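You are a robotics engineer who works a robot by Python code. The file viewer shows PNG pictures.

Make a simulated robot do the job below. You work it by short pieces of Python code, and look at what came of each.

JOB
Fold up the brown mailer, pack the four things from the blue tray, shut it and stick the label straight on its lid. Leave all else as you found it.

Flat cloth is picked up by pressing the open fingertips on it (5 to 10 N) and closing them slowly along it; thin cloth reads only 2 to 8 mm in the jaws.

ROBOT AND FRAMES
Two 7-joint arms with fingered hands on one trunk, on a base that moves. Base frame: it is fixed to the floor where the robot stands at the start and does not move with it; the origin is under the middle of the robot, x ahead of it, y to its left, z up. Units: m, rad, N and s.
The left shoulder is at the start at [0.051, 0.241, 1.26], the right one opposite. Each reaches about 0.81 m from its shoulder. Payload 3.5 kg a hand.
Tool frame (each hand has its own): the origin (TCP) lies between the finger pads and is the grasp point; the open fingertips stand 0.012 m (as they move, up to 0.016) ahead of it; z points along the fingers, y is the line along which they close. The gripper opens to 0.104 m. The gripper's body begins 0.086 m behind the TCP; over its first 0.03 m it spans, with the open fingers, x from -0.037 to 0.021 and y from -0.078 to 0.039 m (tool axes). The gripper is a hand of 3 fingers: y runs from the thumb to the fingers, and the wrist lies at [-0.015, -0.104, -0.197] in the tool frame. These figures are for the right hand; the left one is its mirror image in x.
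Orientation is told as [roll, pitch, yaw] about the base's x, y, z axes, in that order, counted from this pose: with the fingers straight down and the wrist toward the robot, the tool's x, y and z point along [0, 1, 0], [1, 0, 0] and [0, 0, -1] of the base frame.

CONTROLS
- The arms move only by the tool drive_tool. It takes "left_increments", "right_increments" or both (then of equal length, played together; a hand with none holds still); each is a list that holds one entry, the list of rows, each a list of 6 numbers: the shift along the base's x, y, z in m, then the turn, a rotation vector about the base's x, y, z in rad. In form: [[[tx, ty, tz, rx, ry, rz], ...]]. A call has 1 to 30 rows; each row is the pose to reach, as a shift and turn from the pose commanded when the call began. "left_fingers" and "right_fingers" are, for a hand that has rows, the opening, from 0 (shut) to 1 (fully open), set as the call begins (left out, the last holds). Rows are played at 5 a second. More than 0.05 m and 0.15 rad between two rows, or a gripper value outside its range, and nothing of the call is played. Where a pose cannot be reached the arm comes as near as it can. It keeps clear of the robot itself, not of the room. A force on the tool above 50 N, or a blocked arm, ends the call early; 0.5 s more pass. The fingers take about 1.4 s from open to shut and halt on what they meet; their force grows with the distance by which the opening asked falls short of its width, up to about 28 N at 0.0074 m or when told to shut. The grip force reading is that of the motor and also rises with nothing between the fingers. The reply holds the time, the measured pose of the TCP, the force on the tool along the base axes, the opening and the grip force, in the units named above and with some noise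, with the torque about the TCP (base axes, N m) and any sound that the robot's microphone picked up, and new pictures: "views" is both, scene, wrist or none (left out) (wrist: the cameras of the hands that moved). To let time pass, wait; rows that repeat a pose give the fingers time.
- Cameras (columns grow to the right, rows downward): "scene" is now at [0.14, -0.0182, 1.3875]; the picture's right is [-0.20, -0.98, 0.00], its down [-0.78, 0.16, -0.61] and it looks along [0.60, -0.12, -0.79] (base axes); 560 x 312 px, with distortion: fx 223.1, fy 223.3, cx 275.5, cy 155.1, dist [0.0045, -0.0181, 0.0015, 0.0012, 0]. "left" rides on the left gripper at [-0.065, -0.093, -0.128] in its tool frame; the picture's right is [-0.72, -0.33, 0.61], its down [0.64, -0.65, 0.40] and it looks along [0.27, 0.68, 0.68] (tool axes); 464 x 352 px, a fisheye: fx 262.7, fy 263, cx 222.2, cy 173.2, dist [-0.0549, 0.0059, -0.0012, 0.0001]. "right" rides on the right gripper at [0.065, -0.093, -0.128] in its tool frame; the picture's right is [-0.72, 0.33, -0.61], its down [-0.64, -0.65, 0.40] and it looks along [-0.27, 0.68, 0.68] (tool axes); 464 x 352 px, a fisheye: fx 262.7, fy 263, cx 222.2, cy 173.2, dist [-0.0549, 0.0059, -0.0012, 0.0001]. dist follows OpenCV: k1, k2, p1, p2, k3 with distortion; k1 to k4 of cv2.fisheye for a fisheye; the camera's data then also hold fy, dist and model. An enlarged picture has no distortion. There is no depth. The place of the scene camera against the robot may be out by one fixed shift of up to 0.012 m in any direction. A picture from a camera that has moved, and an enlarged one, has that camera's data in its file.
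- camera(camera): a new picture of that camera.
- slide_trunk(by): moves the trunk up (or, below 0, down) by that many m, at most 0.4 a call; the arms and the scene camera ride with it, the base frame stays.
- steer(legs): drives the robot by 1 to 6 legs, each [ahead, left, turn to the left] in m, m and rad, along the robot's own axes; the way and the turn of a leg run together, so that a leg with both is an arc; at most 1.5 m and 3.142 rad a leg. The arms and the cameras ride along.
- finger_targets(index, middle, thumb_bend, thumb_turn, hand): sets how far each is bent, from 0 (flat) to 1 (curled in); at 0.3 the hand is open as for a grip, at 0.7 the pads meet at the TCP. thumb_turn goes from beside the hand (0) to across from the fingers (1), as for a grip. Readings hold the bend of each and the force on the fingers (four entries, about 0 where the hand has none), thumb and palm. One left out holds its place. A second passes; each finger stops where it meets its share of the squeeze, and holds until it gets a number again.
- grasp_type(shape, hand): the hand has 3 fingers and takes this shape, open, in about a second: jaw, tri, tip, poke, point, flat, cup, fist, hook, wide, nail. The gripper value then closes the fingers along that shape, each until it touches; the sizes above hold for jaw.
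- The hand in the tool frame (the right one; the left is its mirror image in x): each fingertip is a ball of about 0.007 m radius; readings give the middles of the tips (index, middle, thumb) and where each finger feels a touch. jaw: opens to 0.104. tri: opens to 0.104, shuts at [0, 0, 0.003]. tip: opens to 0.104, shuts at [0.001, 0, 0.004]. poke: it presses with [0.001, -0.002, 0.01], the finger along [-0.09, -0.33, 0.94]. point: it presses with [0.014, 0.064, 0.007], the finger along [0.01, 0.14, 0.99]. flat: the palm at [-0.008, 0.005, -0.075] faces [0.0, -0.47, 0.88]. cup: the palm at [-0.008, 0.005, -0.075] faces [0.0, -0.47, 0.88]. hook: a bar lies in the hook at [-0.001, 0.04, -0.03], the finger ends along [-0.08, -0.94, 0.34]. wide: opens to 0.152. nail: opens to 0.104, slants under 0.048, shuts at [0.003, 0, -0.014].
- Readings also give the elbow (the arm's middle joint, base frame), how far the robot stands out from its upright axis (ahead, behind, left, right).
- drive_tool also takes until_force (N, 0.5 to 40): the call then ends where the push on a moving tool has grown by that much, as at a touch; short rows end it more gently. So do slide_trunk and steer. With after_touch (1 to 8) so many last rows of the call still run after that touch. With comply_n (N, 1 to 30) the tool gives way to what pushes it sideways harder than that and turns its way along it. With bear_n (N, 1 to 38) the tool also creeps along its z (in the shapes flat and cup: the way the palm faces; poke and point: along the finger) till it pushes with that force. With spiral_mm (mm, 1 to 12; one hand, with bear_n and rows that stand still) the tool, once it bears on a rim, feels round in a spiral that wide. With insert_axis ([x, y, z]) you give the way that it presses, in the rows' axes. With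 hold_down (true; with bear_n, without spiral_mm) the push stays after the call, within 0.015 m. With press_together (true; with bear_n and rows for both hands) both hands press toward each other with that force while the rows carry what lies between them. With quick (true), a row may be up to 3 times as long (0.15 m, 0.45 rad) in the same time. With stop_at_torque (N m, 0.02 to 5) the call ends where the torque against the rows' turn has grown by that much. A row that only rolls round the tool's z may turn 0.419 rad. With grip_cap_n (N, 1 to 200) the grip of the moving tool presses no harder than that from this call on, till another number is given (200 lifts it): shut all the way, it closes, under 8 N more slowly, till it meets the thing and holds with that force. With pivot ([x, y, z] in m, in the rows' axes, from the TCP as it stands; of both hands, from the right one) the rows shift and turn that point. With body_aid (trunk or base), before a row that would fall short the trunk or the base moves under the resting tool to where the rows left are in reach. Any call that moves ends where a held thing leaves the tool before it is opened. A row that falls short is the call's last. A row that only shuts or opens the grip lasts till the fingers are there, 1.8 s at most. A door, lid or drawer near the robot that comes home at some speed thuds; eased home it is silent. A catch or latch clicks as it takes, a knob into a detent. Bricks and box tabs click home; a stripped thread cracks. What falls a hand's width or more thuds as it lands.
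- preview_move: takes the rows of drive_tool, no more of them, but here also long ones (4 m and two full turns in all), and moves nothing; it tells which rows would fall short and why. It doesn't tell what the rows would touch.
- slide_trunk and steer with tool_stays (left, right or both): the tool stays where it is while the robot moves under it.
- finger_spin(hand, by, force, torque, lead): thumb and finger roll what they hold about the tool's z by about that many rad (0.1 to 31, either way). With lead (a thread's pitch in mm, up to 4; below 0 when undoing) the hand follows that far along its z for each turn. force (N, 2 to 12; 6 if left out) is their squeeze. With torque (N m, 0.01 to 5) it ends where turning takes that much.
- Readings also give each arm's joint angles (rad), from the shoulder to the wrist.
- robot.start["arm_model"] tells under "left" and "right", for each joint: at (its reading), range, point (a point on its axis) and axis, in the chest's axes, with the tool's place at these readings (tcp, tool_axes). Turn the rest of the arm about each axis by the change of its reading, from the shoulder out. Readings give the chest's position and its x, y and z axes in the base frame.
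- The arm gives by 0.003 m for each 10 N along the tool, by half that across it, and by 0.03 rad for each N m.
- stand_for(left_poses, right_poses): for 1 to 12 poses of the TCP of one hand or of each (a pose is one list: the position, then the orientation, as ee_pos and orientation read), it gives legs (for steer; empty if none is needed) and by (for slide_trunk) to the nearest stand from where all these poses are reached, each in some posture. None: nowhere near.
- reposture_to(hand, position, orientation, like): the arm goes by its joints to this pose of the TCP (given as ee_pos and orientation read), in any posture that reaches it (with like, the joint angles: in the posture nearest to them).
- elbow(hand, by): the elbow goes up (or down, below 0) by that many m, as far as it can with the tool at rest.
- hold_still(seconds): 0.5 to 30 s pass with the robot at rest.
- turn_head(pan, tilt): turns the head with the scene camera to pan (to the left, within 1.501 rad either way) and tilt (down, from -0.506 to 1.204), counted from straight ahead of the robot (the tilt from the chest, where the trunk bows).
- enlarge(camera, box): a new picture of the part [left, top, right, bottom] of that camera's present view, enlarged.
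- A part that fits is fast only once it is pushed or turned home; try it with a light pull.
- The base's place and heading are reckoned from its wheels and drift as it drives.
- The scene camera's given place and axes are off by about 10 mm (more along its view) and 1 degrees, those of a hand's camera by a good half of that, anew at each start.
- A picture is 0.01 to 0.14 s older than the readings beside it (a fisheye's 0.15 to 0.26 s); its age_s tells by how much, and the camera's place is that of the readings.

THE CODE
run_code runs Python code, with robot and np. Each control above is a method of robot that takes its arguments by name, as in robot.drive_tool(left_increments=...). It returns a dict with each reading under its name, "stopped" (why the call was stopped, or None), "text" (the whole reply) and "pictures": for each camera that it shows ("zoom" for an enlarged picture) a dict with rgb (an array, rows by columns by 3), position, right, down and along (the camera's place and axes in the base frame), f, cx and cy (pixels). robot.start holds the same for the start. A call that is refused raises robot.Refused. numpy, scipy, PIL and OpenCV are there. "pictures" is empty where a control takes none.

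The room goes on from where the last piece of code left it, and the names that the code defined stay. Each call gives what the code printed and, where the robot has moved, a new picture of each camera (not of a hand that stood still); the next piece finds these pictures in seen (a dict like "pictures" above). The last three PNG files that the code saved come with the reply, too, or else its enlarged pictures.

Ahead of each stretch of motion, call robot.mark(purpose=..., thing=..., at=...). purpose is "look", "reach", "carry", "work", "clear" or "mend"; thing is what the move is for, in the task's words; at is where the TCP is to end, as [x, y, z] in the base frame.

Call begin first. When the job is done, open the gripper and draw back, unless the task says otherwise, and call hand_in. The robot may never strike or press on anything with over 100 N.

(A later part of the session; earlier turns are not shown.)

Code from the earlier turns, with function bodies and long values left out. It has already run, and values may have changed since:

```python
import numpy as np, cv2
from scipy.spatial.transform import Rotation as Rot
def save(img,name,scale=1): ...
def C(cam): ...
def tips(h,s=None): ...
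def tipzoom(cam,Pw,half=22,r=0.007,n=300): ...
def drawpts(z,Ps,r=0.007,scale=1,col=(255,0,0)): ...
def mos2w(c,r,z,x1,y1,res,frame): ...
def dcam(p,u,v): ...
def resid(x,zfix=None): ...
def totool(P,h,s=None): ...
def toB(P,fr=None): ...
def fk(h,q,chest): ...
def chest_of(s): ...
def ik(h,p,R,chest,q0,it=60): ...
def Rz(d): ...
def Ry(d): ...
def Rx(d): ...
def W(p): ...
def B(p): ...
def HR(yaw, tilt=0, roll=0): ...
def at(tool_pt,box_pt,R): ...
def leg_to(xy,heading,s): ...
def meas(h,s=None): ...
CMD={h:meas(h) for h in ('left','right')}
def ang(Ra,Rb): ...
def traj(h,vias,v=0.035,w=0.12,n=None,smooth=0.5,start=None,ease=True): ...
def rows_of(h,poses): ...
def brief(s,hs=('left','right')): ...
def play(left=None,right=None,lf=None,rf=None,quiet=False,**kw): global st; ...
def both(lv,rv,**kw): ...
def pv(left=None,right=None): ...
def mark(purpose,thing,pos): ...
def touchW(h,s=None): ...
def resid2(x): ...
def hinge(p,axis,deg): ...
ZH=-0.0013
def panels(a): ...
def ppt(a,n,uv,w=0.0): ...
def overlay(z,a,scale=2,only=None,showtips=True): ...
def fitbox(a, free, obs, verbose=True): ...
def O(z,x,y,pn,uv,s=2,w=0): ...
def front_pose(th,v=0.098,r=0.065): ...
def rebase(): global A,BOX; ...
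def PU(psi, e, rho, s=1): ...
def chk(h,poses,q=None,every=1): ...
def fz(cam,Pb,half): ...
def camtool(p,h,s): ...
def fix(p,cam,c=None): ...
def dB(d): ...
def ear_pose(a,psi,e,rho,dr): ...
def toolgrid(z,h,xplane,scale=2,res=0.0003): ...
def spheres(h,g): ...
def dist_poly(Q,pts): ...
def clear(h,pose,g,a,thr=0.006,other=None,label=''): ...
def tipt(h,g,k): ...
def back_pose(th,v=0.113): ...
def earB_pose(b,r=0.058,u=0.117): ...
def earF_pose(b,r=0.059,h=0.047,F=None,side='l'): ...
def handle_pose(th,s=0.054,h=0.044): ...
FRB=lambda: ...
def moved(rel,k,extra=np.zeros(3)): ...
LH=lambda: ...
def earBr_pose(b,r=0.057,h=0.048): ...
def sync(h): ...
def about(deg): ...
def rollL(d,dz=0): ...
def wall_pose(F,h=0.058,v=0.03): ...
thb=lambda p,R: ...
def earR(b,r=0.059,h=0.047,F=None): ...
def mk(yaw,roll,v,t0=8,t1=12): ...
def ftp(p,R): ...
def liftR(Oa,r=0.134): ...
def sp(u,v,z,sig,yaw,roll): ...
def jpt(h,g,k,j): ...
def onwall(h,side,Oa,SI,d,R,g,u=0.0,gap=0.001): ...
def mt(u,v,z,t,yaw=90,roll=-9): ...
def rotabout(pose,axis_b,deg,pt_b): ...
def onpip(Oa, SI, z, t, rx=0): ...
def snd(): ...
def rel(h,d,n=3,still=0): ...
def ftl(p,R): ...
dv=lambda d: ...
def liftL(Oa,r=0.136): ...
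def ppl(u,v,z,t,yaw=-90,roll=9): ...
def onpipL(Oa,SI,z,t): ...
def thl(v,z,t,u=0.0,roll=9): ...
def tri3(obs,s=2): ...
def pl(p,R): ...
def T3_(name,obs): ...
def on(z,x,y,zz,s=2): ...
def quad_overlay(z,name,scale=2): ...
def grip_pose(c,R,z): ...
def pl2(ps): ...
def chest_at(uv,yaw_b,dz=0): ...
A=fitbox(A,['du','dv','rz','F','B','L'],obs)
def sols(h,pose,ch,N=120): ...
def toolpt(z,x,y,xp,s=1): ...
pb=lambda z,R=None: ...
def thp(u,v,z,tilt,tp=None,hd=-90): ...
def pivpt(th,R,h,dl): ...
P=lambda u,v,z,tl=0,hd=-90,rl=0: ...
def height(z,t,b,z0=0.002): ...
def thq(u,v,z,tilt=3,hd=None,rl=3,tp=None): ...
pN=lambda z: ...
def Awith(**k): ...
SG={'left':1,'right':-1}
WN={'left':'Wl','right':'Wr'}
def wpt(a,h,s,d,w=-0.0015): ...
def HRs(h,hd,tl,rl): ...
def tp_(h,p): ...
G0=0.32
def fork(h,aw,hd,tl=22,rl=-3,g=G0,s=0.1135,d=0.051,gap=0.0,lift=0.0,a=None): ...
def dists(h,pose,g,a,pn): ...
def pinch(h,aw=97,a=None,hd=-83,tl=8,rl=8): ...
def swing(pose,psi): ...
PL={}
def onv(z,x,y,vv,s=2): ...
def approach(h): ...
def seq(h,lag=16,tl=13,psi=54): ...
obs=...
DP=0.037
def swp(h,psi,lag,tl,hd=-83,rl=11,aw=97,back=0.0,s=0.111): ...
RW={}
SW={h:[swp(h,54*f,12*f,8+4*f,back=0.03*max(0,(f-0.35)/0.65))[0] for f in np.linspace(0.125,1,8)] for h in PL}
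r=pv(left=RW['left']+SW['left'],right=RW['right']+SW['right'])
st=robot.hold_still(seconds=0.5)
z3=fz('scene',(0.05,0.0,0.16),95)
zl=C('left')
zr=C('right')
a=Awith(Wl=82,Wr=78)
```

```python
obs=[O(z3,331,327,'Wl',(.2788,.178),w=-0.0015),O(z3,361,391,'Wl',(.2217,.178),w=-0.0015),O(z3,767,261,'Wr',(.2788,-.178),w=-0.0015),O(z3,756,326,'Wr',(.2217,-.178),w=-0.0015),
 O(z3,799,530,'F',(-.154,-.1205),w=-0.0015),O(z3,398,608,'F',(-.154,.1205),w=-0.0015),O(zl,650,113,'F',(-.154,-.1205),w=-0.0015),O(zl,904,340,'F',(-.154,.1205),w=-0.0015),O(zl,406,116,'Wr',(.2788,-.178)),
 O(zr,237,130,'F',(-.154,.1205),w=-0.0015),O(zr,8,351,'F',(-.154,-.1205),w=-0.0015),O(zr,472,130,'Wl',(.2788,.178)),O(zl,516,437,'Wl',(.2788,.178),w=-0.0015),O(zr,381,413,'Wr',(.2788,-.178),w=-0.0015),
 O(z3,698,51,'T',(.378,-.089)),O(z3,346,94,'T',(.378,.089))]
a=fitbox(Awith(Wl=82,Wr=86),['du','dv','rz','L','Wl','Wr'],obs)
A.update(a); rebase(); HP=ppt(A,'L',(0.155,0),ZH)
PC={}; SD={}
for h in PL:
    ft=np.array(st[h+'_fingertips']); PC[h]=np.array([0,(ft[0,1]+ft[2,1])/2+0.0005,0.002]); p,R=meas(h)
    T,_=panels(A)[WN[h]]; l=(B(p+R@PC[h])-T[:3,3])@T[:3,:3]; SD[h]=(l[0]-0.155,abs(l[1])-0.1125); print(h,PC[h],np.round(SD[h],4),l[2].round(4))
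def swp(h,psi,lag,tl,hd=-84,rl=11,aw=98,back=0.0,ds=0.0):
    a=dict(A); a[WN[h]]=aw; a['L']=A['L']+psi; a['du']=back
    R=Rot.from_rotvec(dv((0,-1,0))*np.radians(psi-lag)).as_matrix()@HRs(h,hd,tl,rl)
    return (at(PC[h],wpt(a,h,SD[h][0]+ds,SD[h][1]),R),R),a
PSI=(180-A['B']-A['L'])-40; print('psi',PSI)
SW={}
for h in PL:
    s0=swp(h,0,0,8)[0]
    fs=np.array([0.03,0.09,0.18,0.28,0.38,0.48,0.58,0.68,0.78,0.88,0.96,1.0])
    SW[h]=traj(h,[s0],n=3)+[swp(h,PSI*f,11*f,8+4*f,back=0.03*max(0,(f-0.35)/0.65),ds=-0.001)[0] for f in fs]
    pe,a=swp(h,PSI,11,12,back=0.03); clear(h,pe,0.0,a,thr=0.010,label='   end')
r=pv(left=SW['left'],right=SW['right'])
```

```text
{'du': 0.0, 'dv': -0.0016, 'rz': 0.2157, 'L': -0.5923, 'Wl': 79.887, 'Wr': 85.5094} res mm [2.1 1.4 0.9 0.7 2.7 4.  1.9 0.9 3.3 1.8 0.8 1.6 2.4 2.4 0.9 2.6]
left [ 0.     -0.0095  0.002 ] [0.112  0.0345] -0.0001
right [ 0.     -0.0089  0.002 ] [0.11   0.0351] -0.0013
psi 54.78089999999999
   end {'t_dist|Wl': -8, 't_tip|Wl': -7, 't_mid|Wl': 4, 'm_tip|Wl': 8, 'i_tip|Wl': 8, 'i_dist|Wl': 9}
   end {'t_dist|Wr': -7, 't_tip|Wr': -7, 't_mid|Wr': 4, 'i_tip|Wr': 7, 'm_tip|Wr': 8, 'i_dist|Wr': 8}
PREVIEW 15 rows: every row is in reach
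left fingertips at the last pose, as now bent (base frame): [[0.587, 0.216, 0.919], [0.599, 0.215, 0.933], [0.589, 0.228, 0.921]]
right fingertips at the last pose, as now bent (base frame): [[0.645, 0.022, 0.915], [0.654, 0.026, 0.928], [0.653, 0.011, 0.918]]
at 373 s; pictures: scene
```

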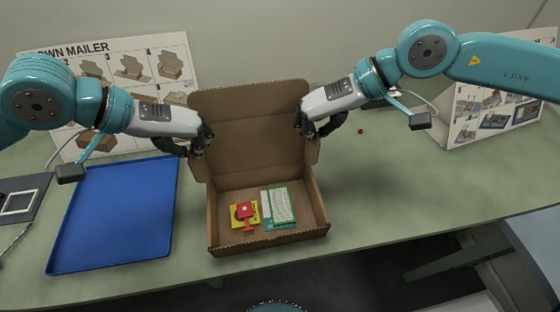

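```python
mark('work','lid',SW['left'][-1][0])
play(left=SW['left'][:5],right=SW['right'][:5]); snd()
a=Awith(Wl=98,Wr=98,L=A['L']+PSI*0.09)
z3=fz('scene',(0.05,0.0,0.13),80); zl=C('left'); zr=C('right')
save(overlay(z3,a,only=['Wl','Wr','Sl','Sr','F'],showtips=False),'o3.png'); save(overlay(zl,a,only=['Wl','Wr','Sl','Sr'],showtips=False),'ol.png'); save(overlay(zr,a,only=['Wl','Wr','Sl','Sr'],showtips=False),'or.png')
```

```text
t 374.3 stopped: None
  left tcpB [0.0504 0.1002 0.1897] err [0.0003 0.0015 0.001 ] 0.004 F [0.7 3.8 2.1] w 0.0 g 20.0 ff [12.0, 2.4, 0.0, 0.1, 18.3, 0.1]
     tipsB [[0.0467, 0.1019, 0.1853], [0.0598, 0.102, 0.1908], [0.0497, 0.1134, 0.1846]]
  right tcpB [ 0.0498 -0.0982  0.1886] err [0.0003 0.0011 0.002 ] 0.005 F [-0.5 -3.7  4.9] w 0.0003 g 19.9 ff [11.7, 5.0, 0.1, 0.1, 20.0, 0.0]
     tipsB [[0.044, -0.1002, 0.1844], [0.0612, -0.1034, 0.1889], [0.0484, -0.1138, 0.1838]]
   | left_touch: [[-0.0049, -0.0071, 0.0004], [0.0097, -0.0058, 0.0012], [0.0003, -0.0103, 0.0033]]
   | right_touch: [[0.0059, -0.0084, 0.0014], [-0.0111, -0.0086, 0.0021], [0.0012, -0.0114, 0.0032]]
   | left joints allow a turn about the tool's z of: [6.283, 0.0]
   | right joints allow a turn about the tool's z of: [0.175, -4.363]
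SOUND: []
at 374 s; pictures: scene, right, left, o3.png, ol.png, or.png
```

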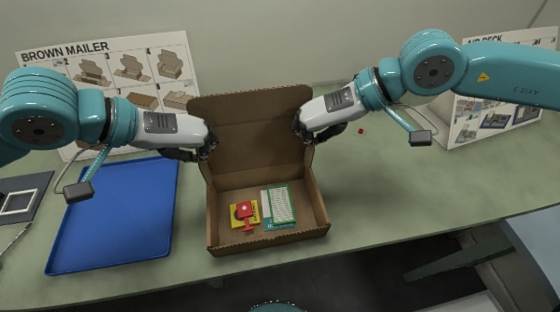

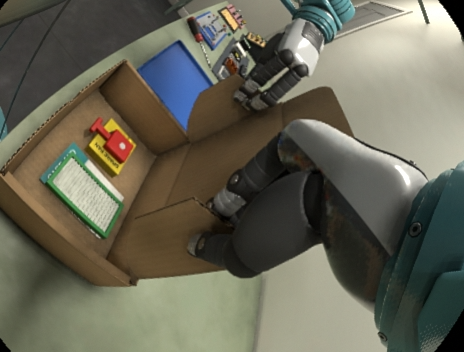

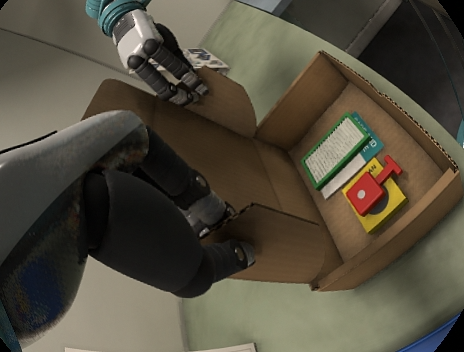

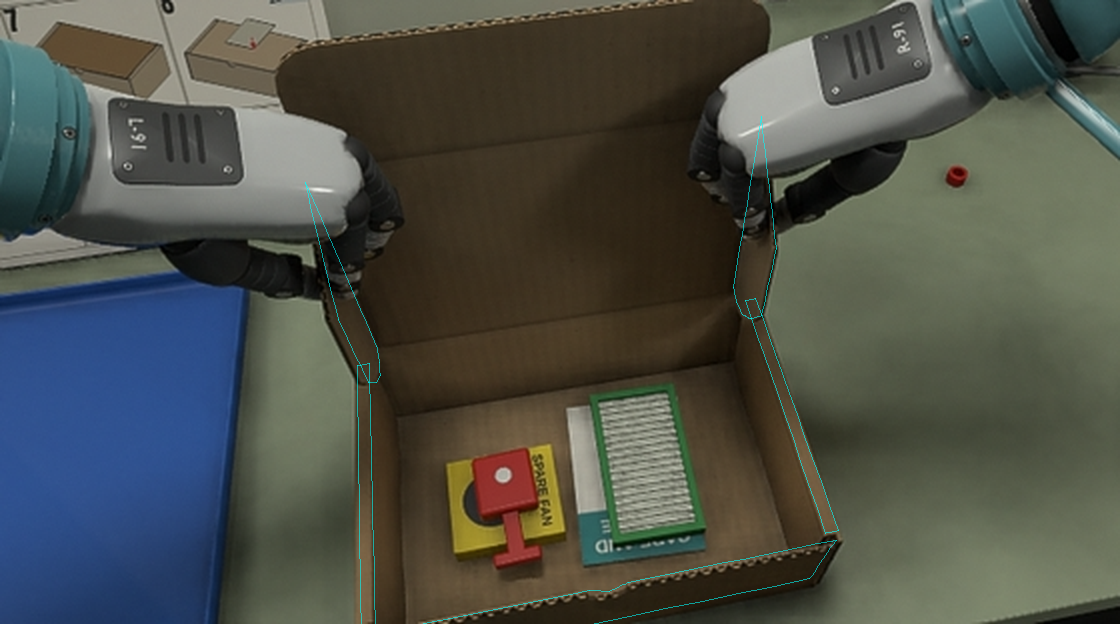

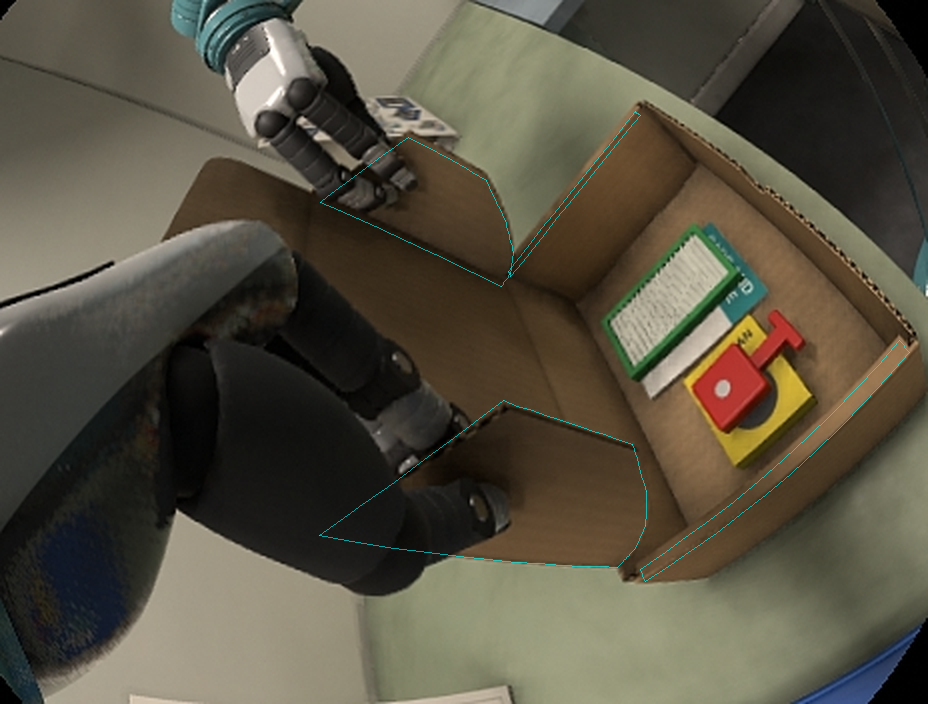

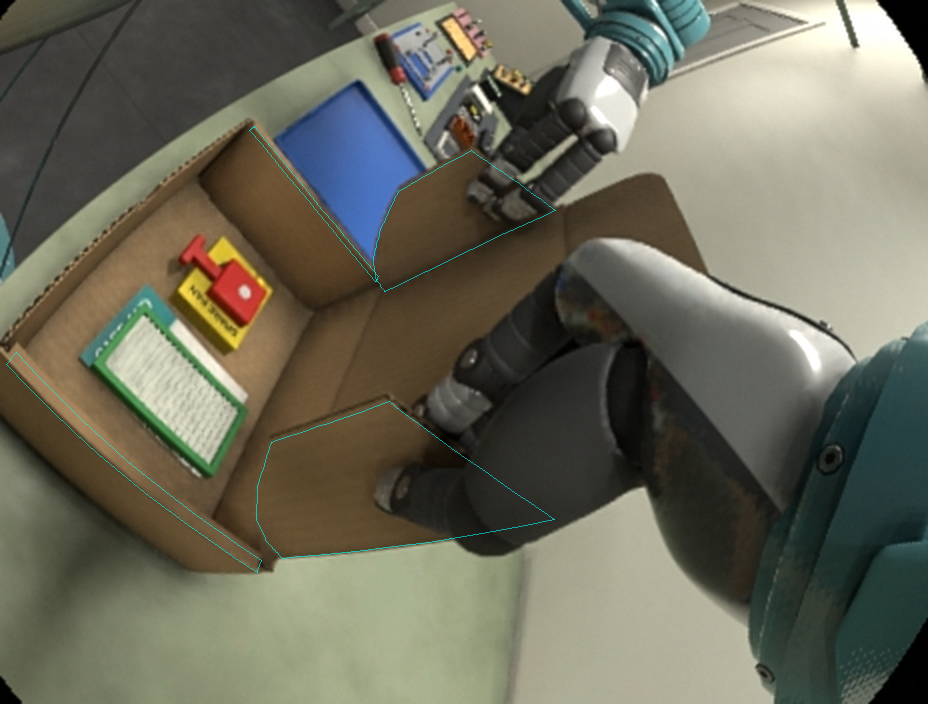

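```python
fs=np.array([0.13,0.20,0.29,0.38,0.48,0.58,0.68,0.78,0.88,0.96,1.0])
for h,aw in (('left',103),('right',100)):
    SW[h]=[swp(h,PSI*f,11*f,8+4*f,aw=aw,back=0.03*max(0,(f-0.35)/0.65),ds=0.0)[0] for f in fs]
r=pv(left=SW['left'],right=SW['right'])
if 'every row' in r['text']:
    play(left=SW['left'],right=SW['right']); snd(); print(st['left_joint angles'],st['right_joint angles'])
    a=Awith(Wl=99,Wr=99,L=A['L']+PSI,du=0.03)
    z3=fz('scene',(0.02,0.0,0.10),90); zl=C('left'); zr=C('right')
    on_=['L','T','Wl','Wr','Sl','Sr','F']
    save(overlay(z3,a,only=on_,showtips=False),'o3.png'); save(overlay(zl,a,only=on_,showtips=False),'ol.png'); save(overlay(zr,a,only=on_,showtips=False),'or.png')
```

```text
PREVIEW 11 rows: every row is in reach
left fingertips at the last pose, as now bent (base frame): [[0.589, 0.212, 0.92], [0.597, 0.214, 0.932], [0.59, 0.225, 0.921]]
right fingertips at the last pose, as now bent (base frame): [[0.644, 0.024, 0.916], [0.655, 0.024, 0.931], [0.651, 0.012, 0.918]]
t 378.7 stopped: None
  left tcpB [0.0044 0.0974 0.1242] err [-0.0002  0.0013  0.0006] 0.006 F [-0.5  4.9  0.1] w 0.0 g 19.8 ff [13.1, 1.5, 0.1, 0.0, 18.8, 0.0]
     tipsB [[0.0022, 0.0996, 0.1168], [0.0128, 0.0996, 0.132], [0.007, 0.1121, 0.1206]]
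  right tcpB [ 0.005  -0.0979  0.1219] err [-0.0005  0.0003  0.0004] 0.009 F [-0.2 -4.9  1.5] w 0.0003 g 19.9 ff [13.3, 3.4, 0.0, 0.0, 20.9, 0.0]
     tipsB [[0.0038, -0.1007, 0.1167], [0.0137, -0.1029, 0.1294], [0.0083, -0.1142, 0.1189]]
   | left_touch: [[-0.0066, -0.0066, 0.001], [0.0104, -0.0068, 0.0009], [-0.0005, -0.0096, 0.0027]]
   | right_touch: [[0.0062, -0.0079, 0.0008], [-0.0106, -0.0089, 0.0012], [-0.0008, -0.0126, 0.0028]]
   | left joints allow a turn about the tool's z of: [2.443, -1.047]
   | right joints allow a turn about the tool's z of: [1.745, -2.618]
SOUND: []
[0.145, 0.709, -0.749, 2.45, -2.868, 0.672, 2.374] [-0.272, 0.675, -0.133, 2.454, -2.131, 0.654, 1.653]
at 379 s; pictures: scene, right, left, o3.png, ol.png, or.png
```

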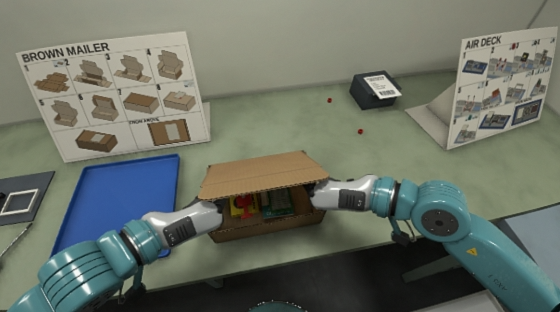

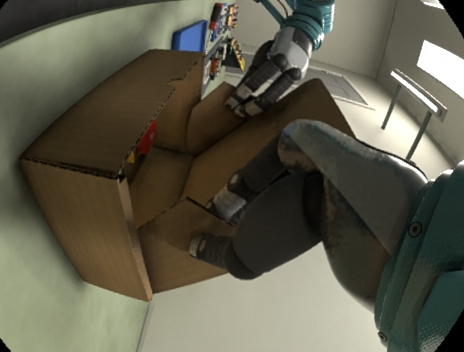

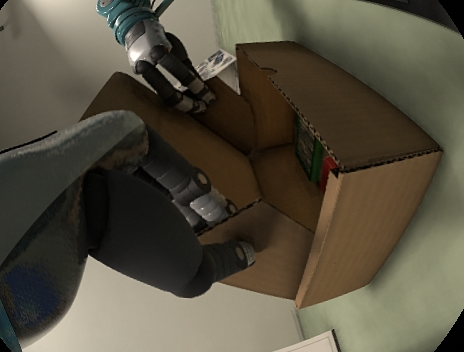

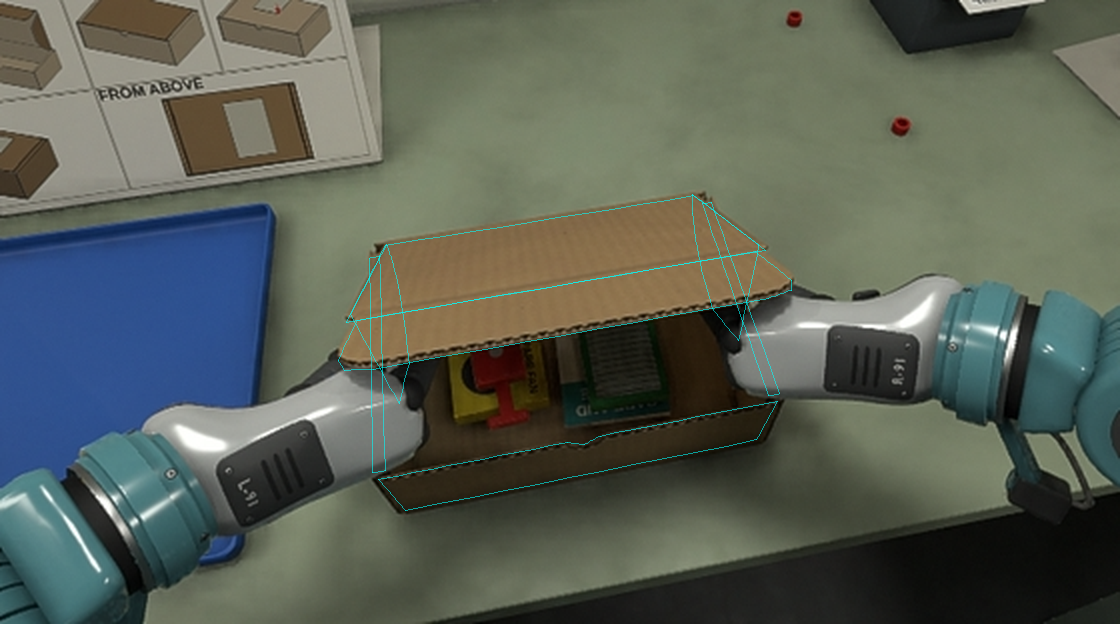

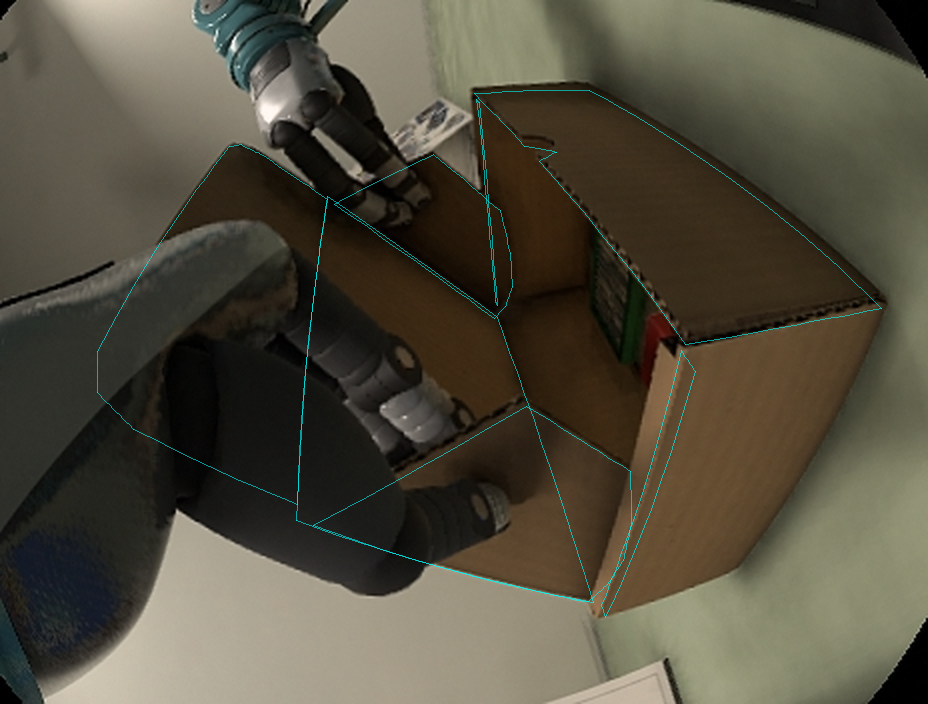

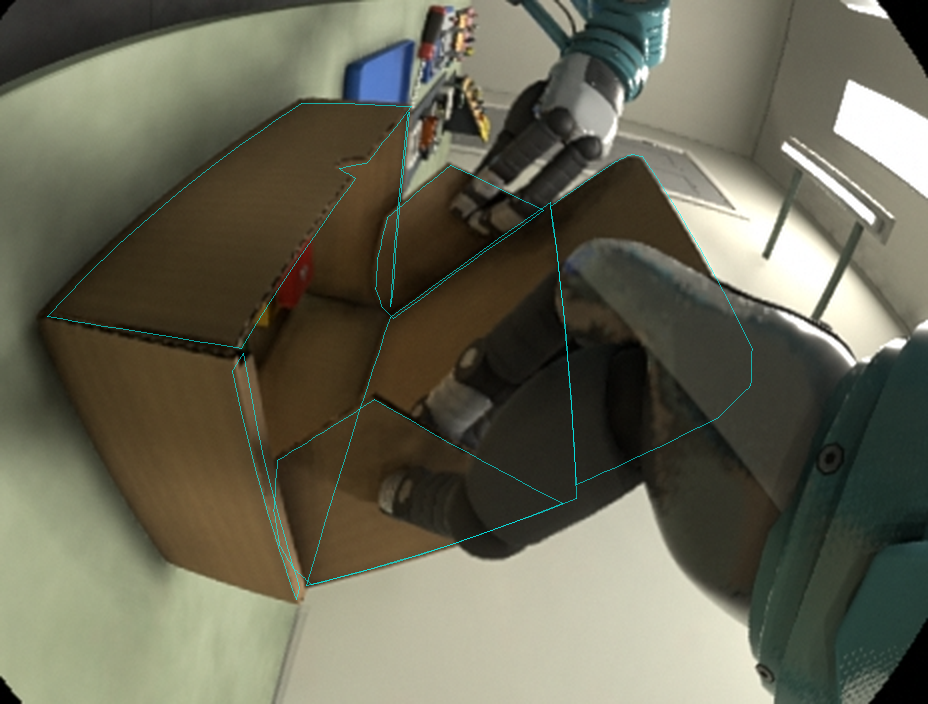

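```python
obs=[O(z3,782,401,'F',(-.154,-.1205),w=-0.0015),O(z3,375,480,'F',(-.154,.1205),w=-0.0015),O(zl,474,92,'F',(-.154,-.1205),w=-0.0015),O(zl,684,341,'F',(-.154,.1205),w=-0.0015),
 O(zr,410,106,'F',(-.154,.1205),w=-0.0015),O(zr,243,351,'F',(-.154,-.1205),w=-0.0015),O(zl,522,398,'Wl',(.2788,.178),w=-0.0015),O(zr,376,397,'Wr',(.2788,-.178),w=-0.0015),O(zl,433,154,'Wr',(.2788,-.178)),O(zr,450,164,'Wl',(.2788,.178)),
 O(z3,350,318,'L',(.3085,.1125),w=-0.003),O(z3,764,245,'L',(.3085,-.1125),w=-0.003)]
a=fitbox(a,['du','dv','rz','L','Wl','Wr'],obs)
A.update(a); rebase(); HP=ppt(A,'L',(0.155,0),ZH); print('elev',180-A['B']-A['L'])
A['Wl']=A['Wr']=90
def Ael(el,T=0): return Awith(L=180-A['B']-el,T=T)
def touch(h,R,a,pn,uv,gap,g=0.0,ref=(0.0025,0.0,0.004)):
    # hand so that its tip cluster lies over uv on the outer face of the panel, with that gap
    T,_=panels(a)[pn]; n=-(T[:3,2]); p=at(tp_(h,ref),ppt(a,pn,uv,-0.003),R)
    nm,Pt,rd=spheres(h,g); k=np.array([x.endswith(('tip','dist')) for x in nm])
    Q=B(p+Pt[k]@R.T); d=((Q-ppt(a,pn,uv,-0.003))@n-rd[k]).min()
    return (p+dv(n)*(gap-d),R)
EL=180-A['B']-A['L']
def pB_(el,gap=0.0,s=0.10): return touch('right',HRs('right',-90,22,-8),Ael(el),'L',(0.155+s,-0.008),gap)
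def pA_(el,T,d,gap=0.0,rl=8): return touch('left',HRs('left',-90,24,rl),Ael(el,T),'T',(0.3085+d,0.016),gap)
for T,d in ((0,0.056),(30,0.056),(60,0.054),(90,0.050),(104,0.048)):
    ps=pA_(EL,T,d); print(T,B(ps[0]).round(3),{k:[round(v[0]-0.1535,4),v[2]] for k,v in dists('left',ps,0,Ael(EL,T),'T').items()}); clear('left',ps,0,Ael(EL,T),thr=0.012,other=('right',pB_(EL),0),label='    ')
clear('right',pB_(EL),0,Ael(EL),thr=0.012,label='B')
# withdrawal
e_=np.array([-np.cos(np.radians(EL)),0,np.sin(np.radians(EL))])
def Rsw(h,rot,hd,tl,rl=11): return Rot.from_rotvec(dv((0,-1,0))*np.radians(rot)).as_matrix()@HRs(h,hd,tl,rl)
WD={}
for h in PL:
    s=SG[h]; p0=B(CMD[h][0]); p1=p0+[0,s*0.014,0]
    WD[h]=[(W(p1),CMD[h][1]),(W(p1+e_*0.020+[0,s*0.003,-0.003]),Rsw(h,42,-86,20)),(W(p1+e_*0.040+[0,s*0.012,-0.006]),Rsw(h,38,-88,28)),(W(p1+e_*0.052+[0,s*0.055,0.002]),Rsw(h,26,-90,30))]
WD['left']+=[(W((-0.055,0.175,0.215)),HRs('left',-90,28,18)),(W((-0.060,0.10,0.250)),HRs('left',-90,25,10)),pA_(EL,0,0.056,gap=0.012)]
WD['right']+=[(W((-0.015,-0.175,0.185)),HRs('right',-90,28,12)),(W((0.020,-0.09,0.185)),HRs('right',-90,24,-4)),pB_(EL,0.010)]
RW={}
for h in PL:
    first=[(CMD[h][0]+(WD[h][0][0]-CMD[h][0])*f,CMD[h][1]) for f in (0.4,0.8,1.0)]
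    RW[h]=first+traj(h,WD[h][1:],v=[0.018,0.022,0.03,0.04,0.04,0.035],w=0.12,n=14,smooth=0.35,start=first[-1])
for k in range(2,17):
    for h in PL: clear(h,RW[h][k],0.25,A,thr=0.008,other=('right',RW['right'][k],0.25) if h=='left' else None,label='%d %s'%(k,h))
r=pv(left=RW['left'],right=RW['right'])
```

```text
{'du': 0.0301, 'dv': -0.0007, 'rz': 0.0776, 'L': 54.3659, 'Wl': 100.9877, 'Wr': 101.1483} res mm [2.2 3.1 0.2 1.  1.2 1.5 1.5 1.  1.7 2.1 1.6 1.2]
elev 39.82269999999999
0 [-0.071  0.018  0.222] {'t_tip': [0.0559, -0.011], 'i_tip': [0.0638, -0.01], 'm_tip': [0.0524, -0.0226]}
     {'i_tip|T': 0, 't_tip|T': 1, 't_dist|T': 3, 'i_dist|T': 3}
30 [-0.089  0.018  0.197] {'t_tip': [0.0577, -0.0103], 'i_tip': [0.065, -0.0134], 'm_tip': [0.0488, -0.0186]}
     {'t_tip|T': 0, 't_dist|T': 3, 'i_tip|T': 3, 'i_dist|T': 7, 'm_tip|T': 9, 'm_dist|T': 12}
60 [-0.091  0.018  0.168] {'t_tip': [0.0569, -0.0103], 'i_tip': [0.0617, -0.0166], 'm_tip': [0.0451, -0.0131]}
     {'t_tip|T': 0, 'm_tip|T': 3, 't_dist|T': 3, 'm_dist|T': 6, 'i_tip|T': 7, 'i_dist|T': 11}
90 [-0.078  0.018  0.146] {'t_tip': [0.0534, -0.0135], 'i_tip': [0.0544, -0.0214], 'm_tip': [0.0418, -0.01]}
     {'m_tip|T': 0, 'm_dist|T': 2, 't_tip|T': 3, 't_dist|T': 6, 'i_tip|T': 11}
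104 [-0.07   0.018  0.139] {'t_tip': [0.0513, -0.0163], 'i_tip': [0.0504, -0.0241], 'm_tip': [0.0409, -0.01]}
     {'m_tip|T': 0, 'm_dist|T': 2, 't_tip|T': 6, 't_dist|T': 8, 'm_mid|T': 10}
B {'t_tip|L': 0, 'i_tip|L': 1, 't_dist|L': 3, 'i_dist|L': 5, 'm_tip|L': 10}
2 left {}
2 right {}
3 left {}
3 right {}
4 left {}
4 right {'m_tip|Wr': 7}
5 left {}
5 right {}
6 left {}
6 right {}
7 left {}
7 right {}
8 left {}
8 right {}
9 left {}
9 right {}
10 left {}
10 right {}
11 left {}
11 right {}
12 left {}
12 right {}
13 left {}
13 right {}
14 left {}
14 right {}
15 left {}
15 right {}
16 left {}
16 right {'t_tip|L': 6}
PREVIEW 17 rows: every row is in reach
left fingertips at the last pose, as now bent (base frame): [[0.57, 0.124, 1.029], [0.587, 0.128, 1.032], [0.574, 0.137, 1.025]]
right fingertips at the last pose, as now bent (base frame): [[0.658, 0.118, 0.958], [0.675, 0.123, 0.956], [0.667, 0.108, 0.952]]
at 379 s; pictures: scene
```

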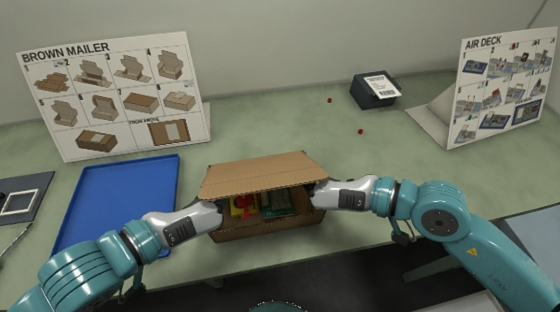

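```python
WD['left']=WD['left'][:4]+[(W((-0.055,0.180,0.215)),HRs('left',-90,24,18))]
WD['right']=WD['right'][:4]+[(W((-0.018,-0.180,0.185)),HRs('right',-90,24,14))]
for h in PL:
    first=[(CMD[h][0]+(WD[h][0][0]-CMD[h][0])*f,CMD[h][1]) for f in (0.45,0.85,1.0)]
    RW[h]=first+traj(h,WD[h][1:],v=[0.018,0.022,0.03,0.035],w=0.12,n=8,smooth=0.35,start=first[-1])
ok=True
for k in range(2,11):
    for h in PL: ok&=all(v>2 for v in clear(h,RW[h][k],0.25,A,thr=0.008,label='%d %s'%(k,h)).values())
r=pv(left=RW['left'],right=RW['right'])
if ok and 'every row' in r['text']:
    mark('clear','lid wings',RW['left'][-1][0])
    play(left=RW['left'],right=RW['right'],lf=0.25,rf=0.25,grip_cap_n=200); snd(); print(st['left_joint angles'],st['right_joint angles'])
    z3=fz('scene',(0.0,0.0,0.10),90); zl=C('left'); zr=C('right')
    save(overlay(z3,A,only=on_,showtips=False),'o3.png'); save(overlay(zl,A,only=on_,showtips=False),'ol.png'); save(overlay(zr,A,only=on_,showtips=False),'or.png')
```

```text
2 left {}
2 right {}
3 left {}
3 right {}
4 left {'m_tip|Wl': 8}
4 right {'m_tip|Wr': 7}
5 left {}
5 right {}
6 left {}
6 right {}
7 left {}
7 right {}
8 left {}
8 right {}
9 left {}
9 right {}
10 left {}
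10 right {}
PREVIEW 11 rows: every row is in reach
left fingertips at the last pose, as now bent (base frame): [[0.533, 0.283, 1.012], [0.549, 0.286, 1.018], [0.537, 0.295, 1.009]]
right fingertips at the last pose, as now bent (base frame): [[0.671, -0.055, 0.982], [0.687, -0.051, 0.986], [0.682, -0.065, 0.978]]
t 381.5 stopped: None
  left tcpB [-0.0556  0.1788  0.2139] err [-0.0006 -0.0012 -0.0011] 0.007 F [ 0.4 -0.5  0.5] w 0.0283 g 0.0 ff [0.0, 0.1, 0.0, 0.0, 0.1, 0.0]
     tipsB [[-0.0626, 0.1589, 0.217], [-0.0464, 0.1589, 0.2216], [-0.0524, 0.1961, 0.2026]]
  right tcpB [-0.0188 -0.1789  0.1828] err [-0.0008  0.0011 -0.0022] 0.006 F [-0.1 -0.4  0.1] w 0.0253 g 0.1 ff [0.1, 0.0, 0.1, 0.0, 0.0, 0.0]
     tipsB [[-0.0259, -0.159, 0.1855], [-0.009, -0.1588, 0.1894], [-0.0159, -0.1966, 0.1717]]
   | left joints allow a turn about the tool's z of: [3.142, -0.349]
   | right joints allow a turn about the tool's z of: [1.222, -3.316]
SOUND: []
[0.935, 1.328, -0.96, 2.382, -1.155, 0.639, 2.068] [0.335, 1.237, -0.288, 2.054, -0.972, 1.035, 1.749]
at 382 s; pictures: scene, right, left, o3.png, ol.png, or.png
```

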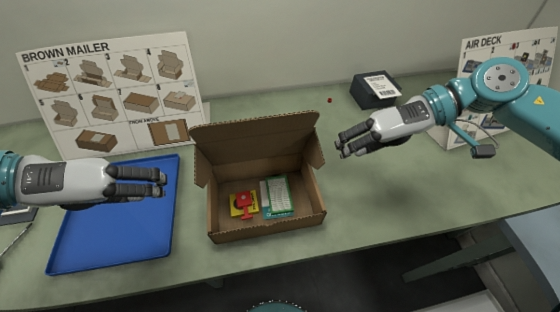

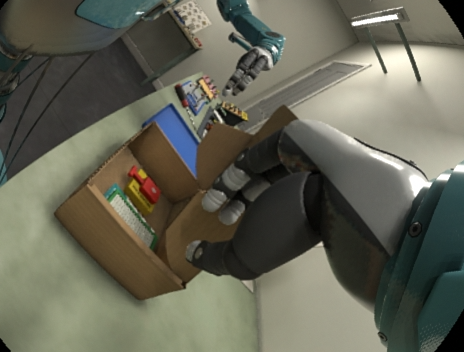

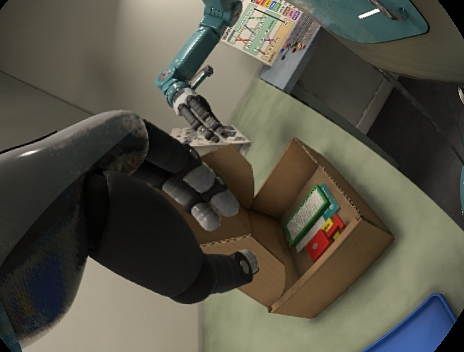

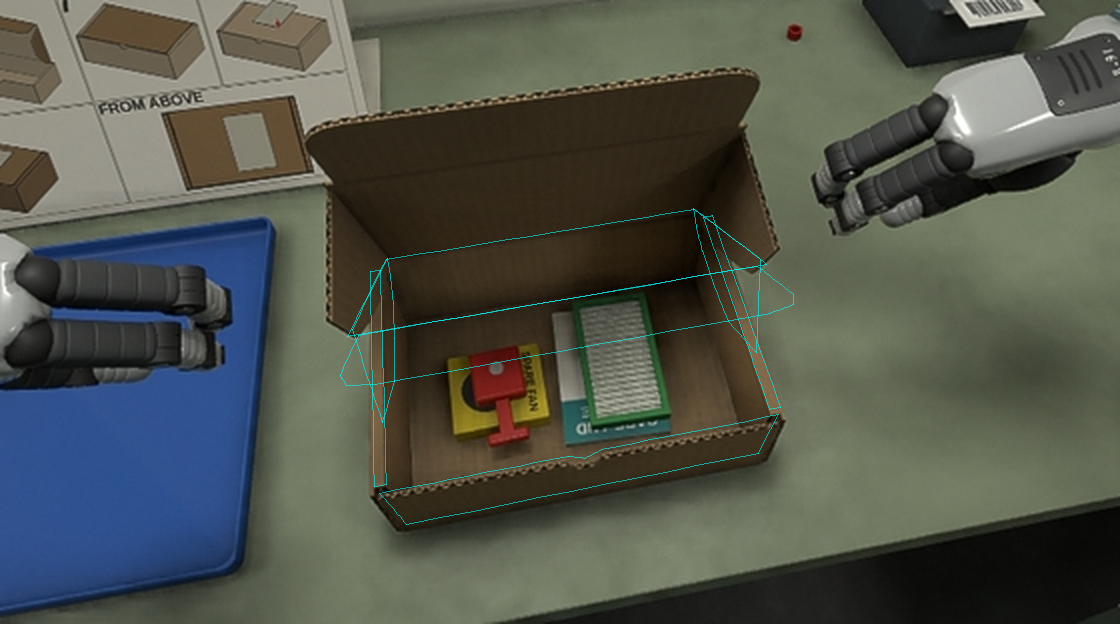

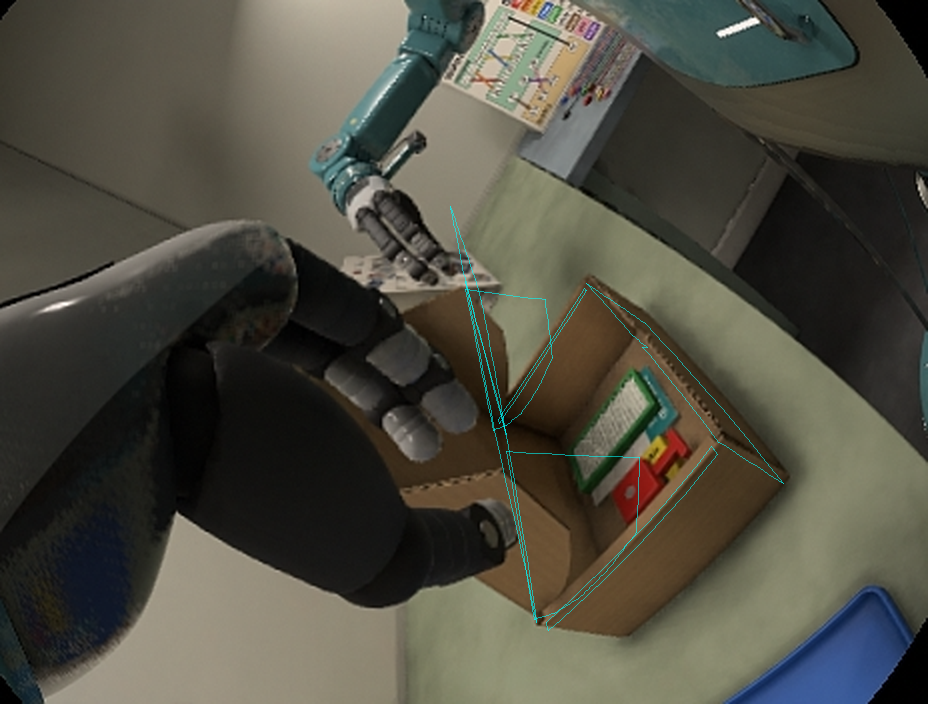

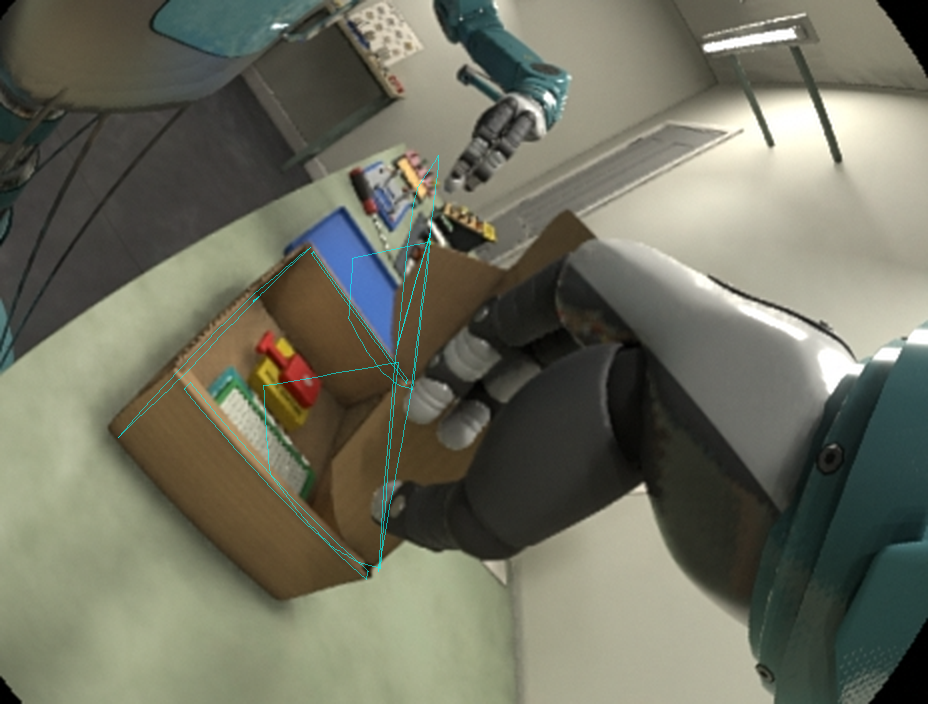

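```python
obs=[O(z3,784,417,'F',(-.154,-.1205),w=-0.0015),O(z3,374,495,'F',(-.154,.1205),w=-0.0015),O(zl,588,279,'F',(-.154,-.1205),w=-0.0015),O(zl,724,436,'F',(-.154,.1205),w=-0.0015),
 O(zr,310,245,'F',(-.154,.1205),w=-0.0015),O(zr,178,366,'F',(-.154,-.1205),w=-0.0015),O(z3,329,320,'Wl',(.2788,.178),w=-0.0015),O(z3,778,250,'Wr',(.2788,-.178),w=-0.0015),
 O(zl,501,470,'Wl',(.2788,.178),w=-0.0015),O(zl,570,528,'Wl',(.2217,.178),w=-0.0015),O(zl,466,288,'Wr',(.2788,-.178)),O(zr,431,241,'Wl',(.2788,.178)),
 O(z3,326,184,'L',(.3085,.1125),w=-0.0015),O(z3,746,126,'L',(.3085,-.1125),w=-0.0015),O(z3,738,72,'T',(.378,-.089),w=-0.0015),O(z3,325,124,'T',(.378,.089),w=-0.0015)]
a=fitbox(Awith(L=26,Wl=78,Wr=78),['du','dv','rz','L','Wl','Wr','T'],obs); print('elev',180-a['B']-a['L'])
za=fz('left',(0.06,0.117,0.08),45); zb=fz('right',(0.06,-0.117,0.08),45)
save(np.hstack([za['rgb'],zb['rgb']]),'zab.png',1.6)
zc=fz('scene',(0.06,0.117,0.08),14); zd=fz('scene',(0.06,-0.117,0.08),14)
save(np.vstack([zc['rgb'],zd['rgb']]),'zcd.png',1.6)
save(overlay(z3,a,only=on_,showtips=False),'o3.png')
```

```text
{'du': -0.003, 'dv': -0.0003, 'rz': -0.4637, 'L': 24.9031, 'Wl': 83.2763, 'Wr': 80.6514, 'T': 0.0959} res mm [4.3 4.1 2.1 0.6 1.6 1.2 3.7 0.3 2.6 2.6 3.3 5.1 1.8 0.1 2.6 3.8]
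elev 69.2855
at 382 s; pictures: zab.png, zcd.png, o3.png
```

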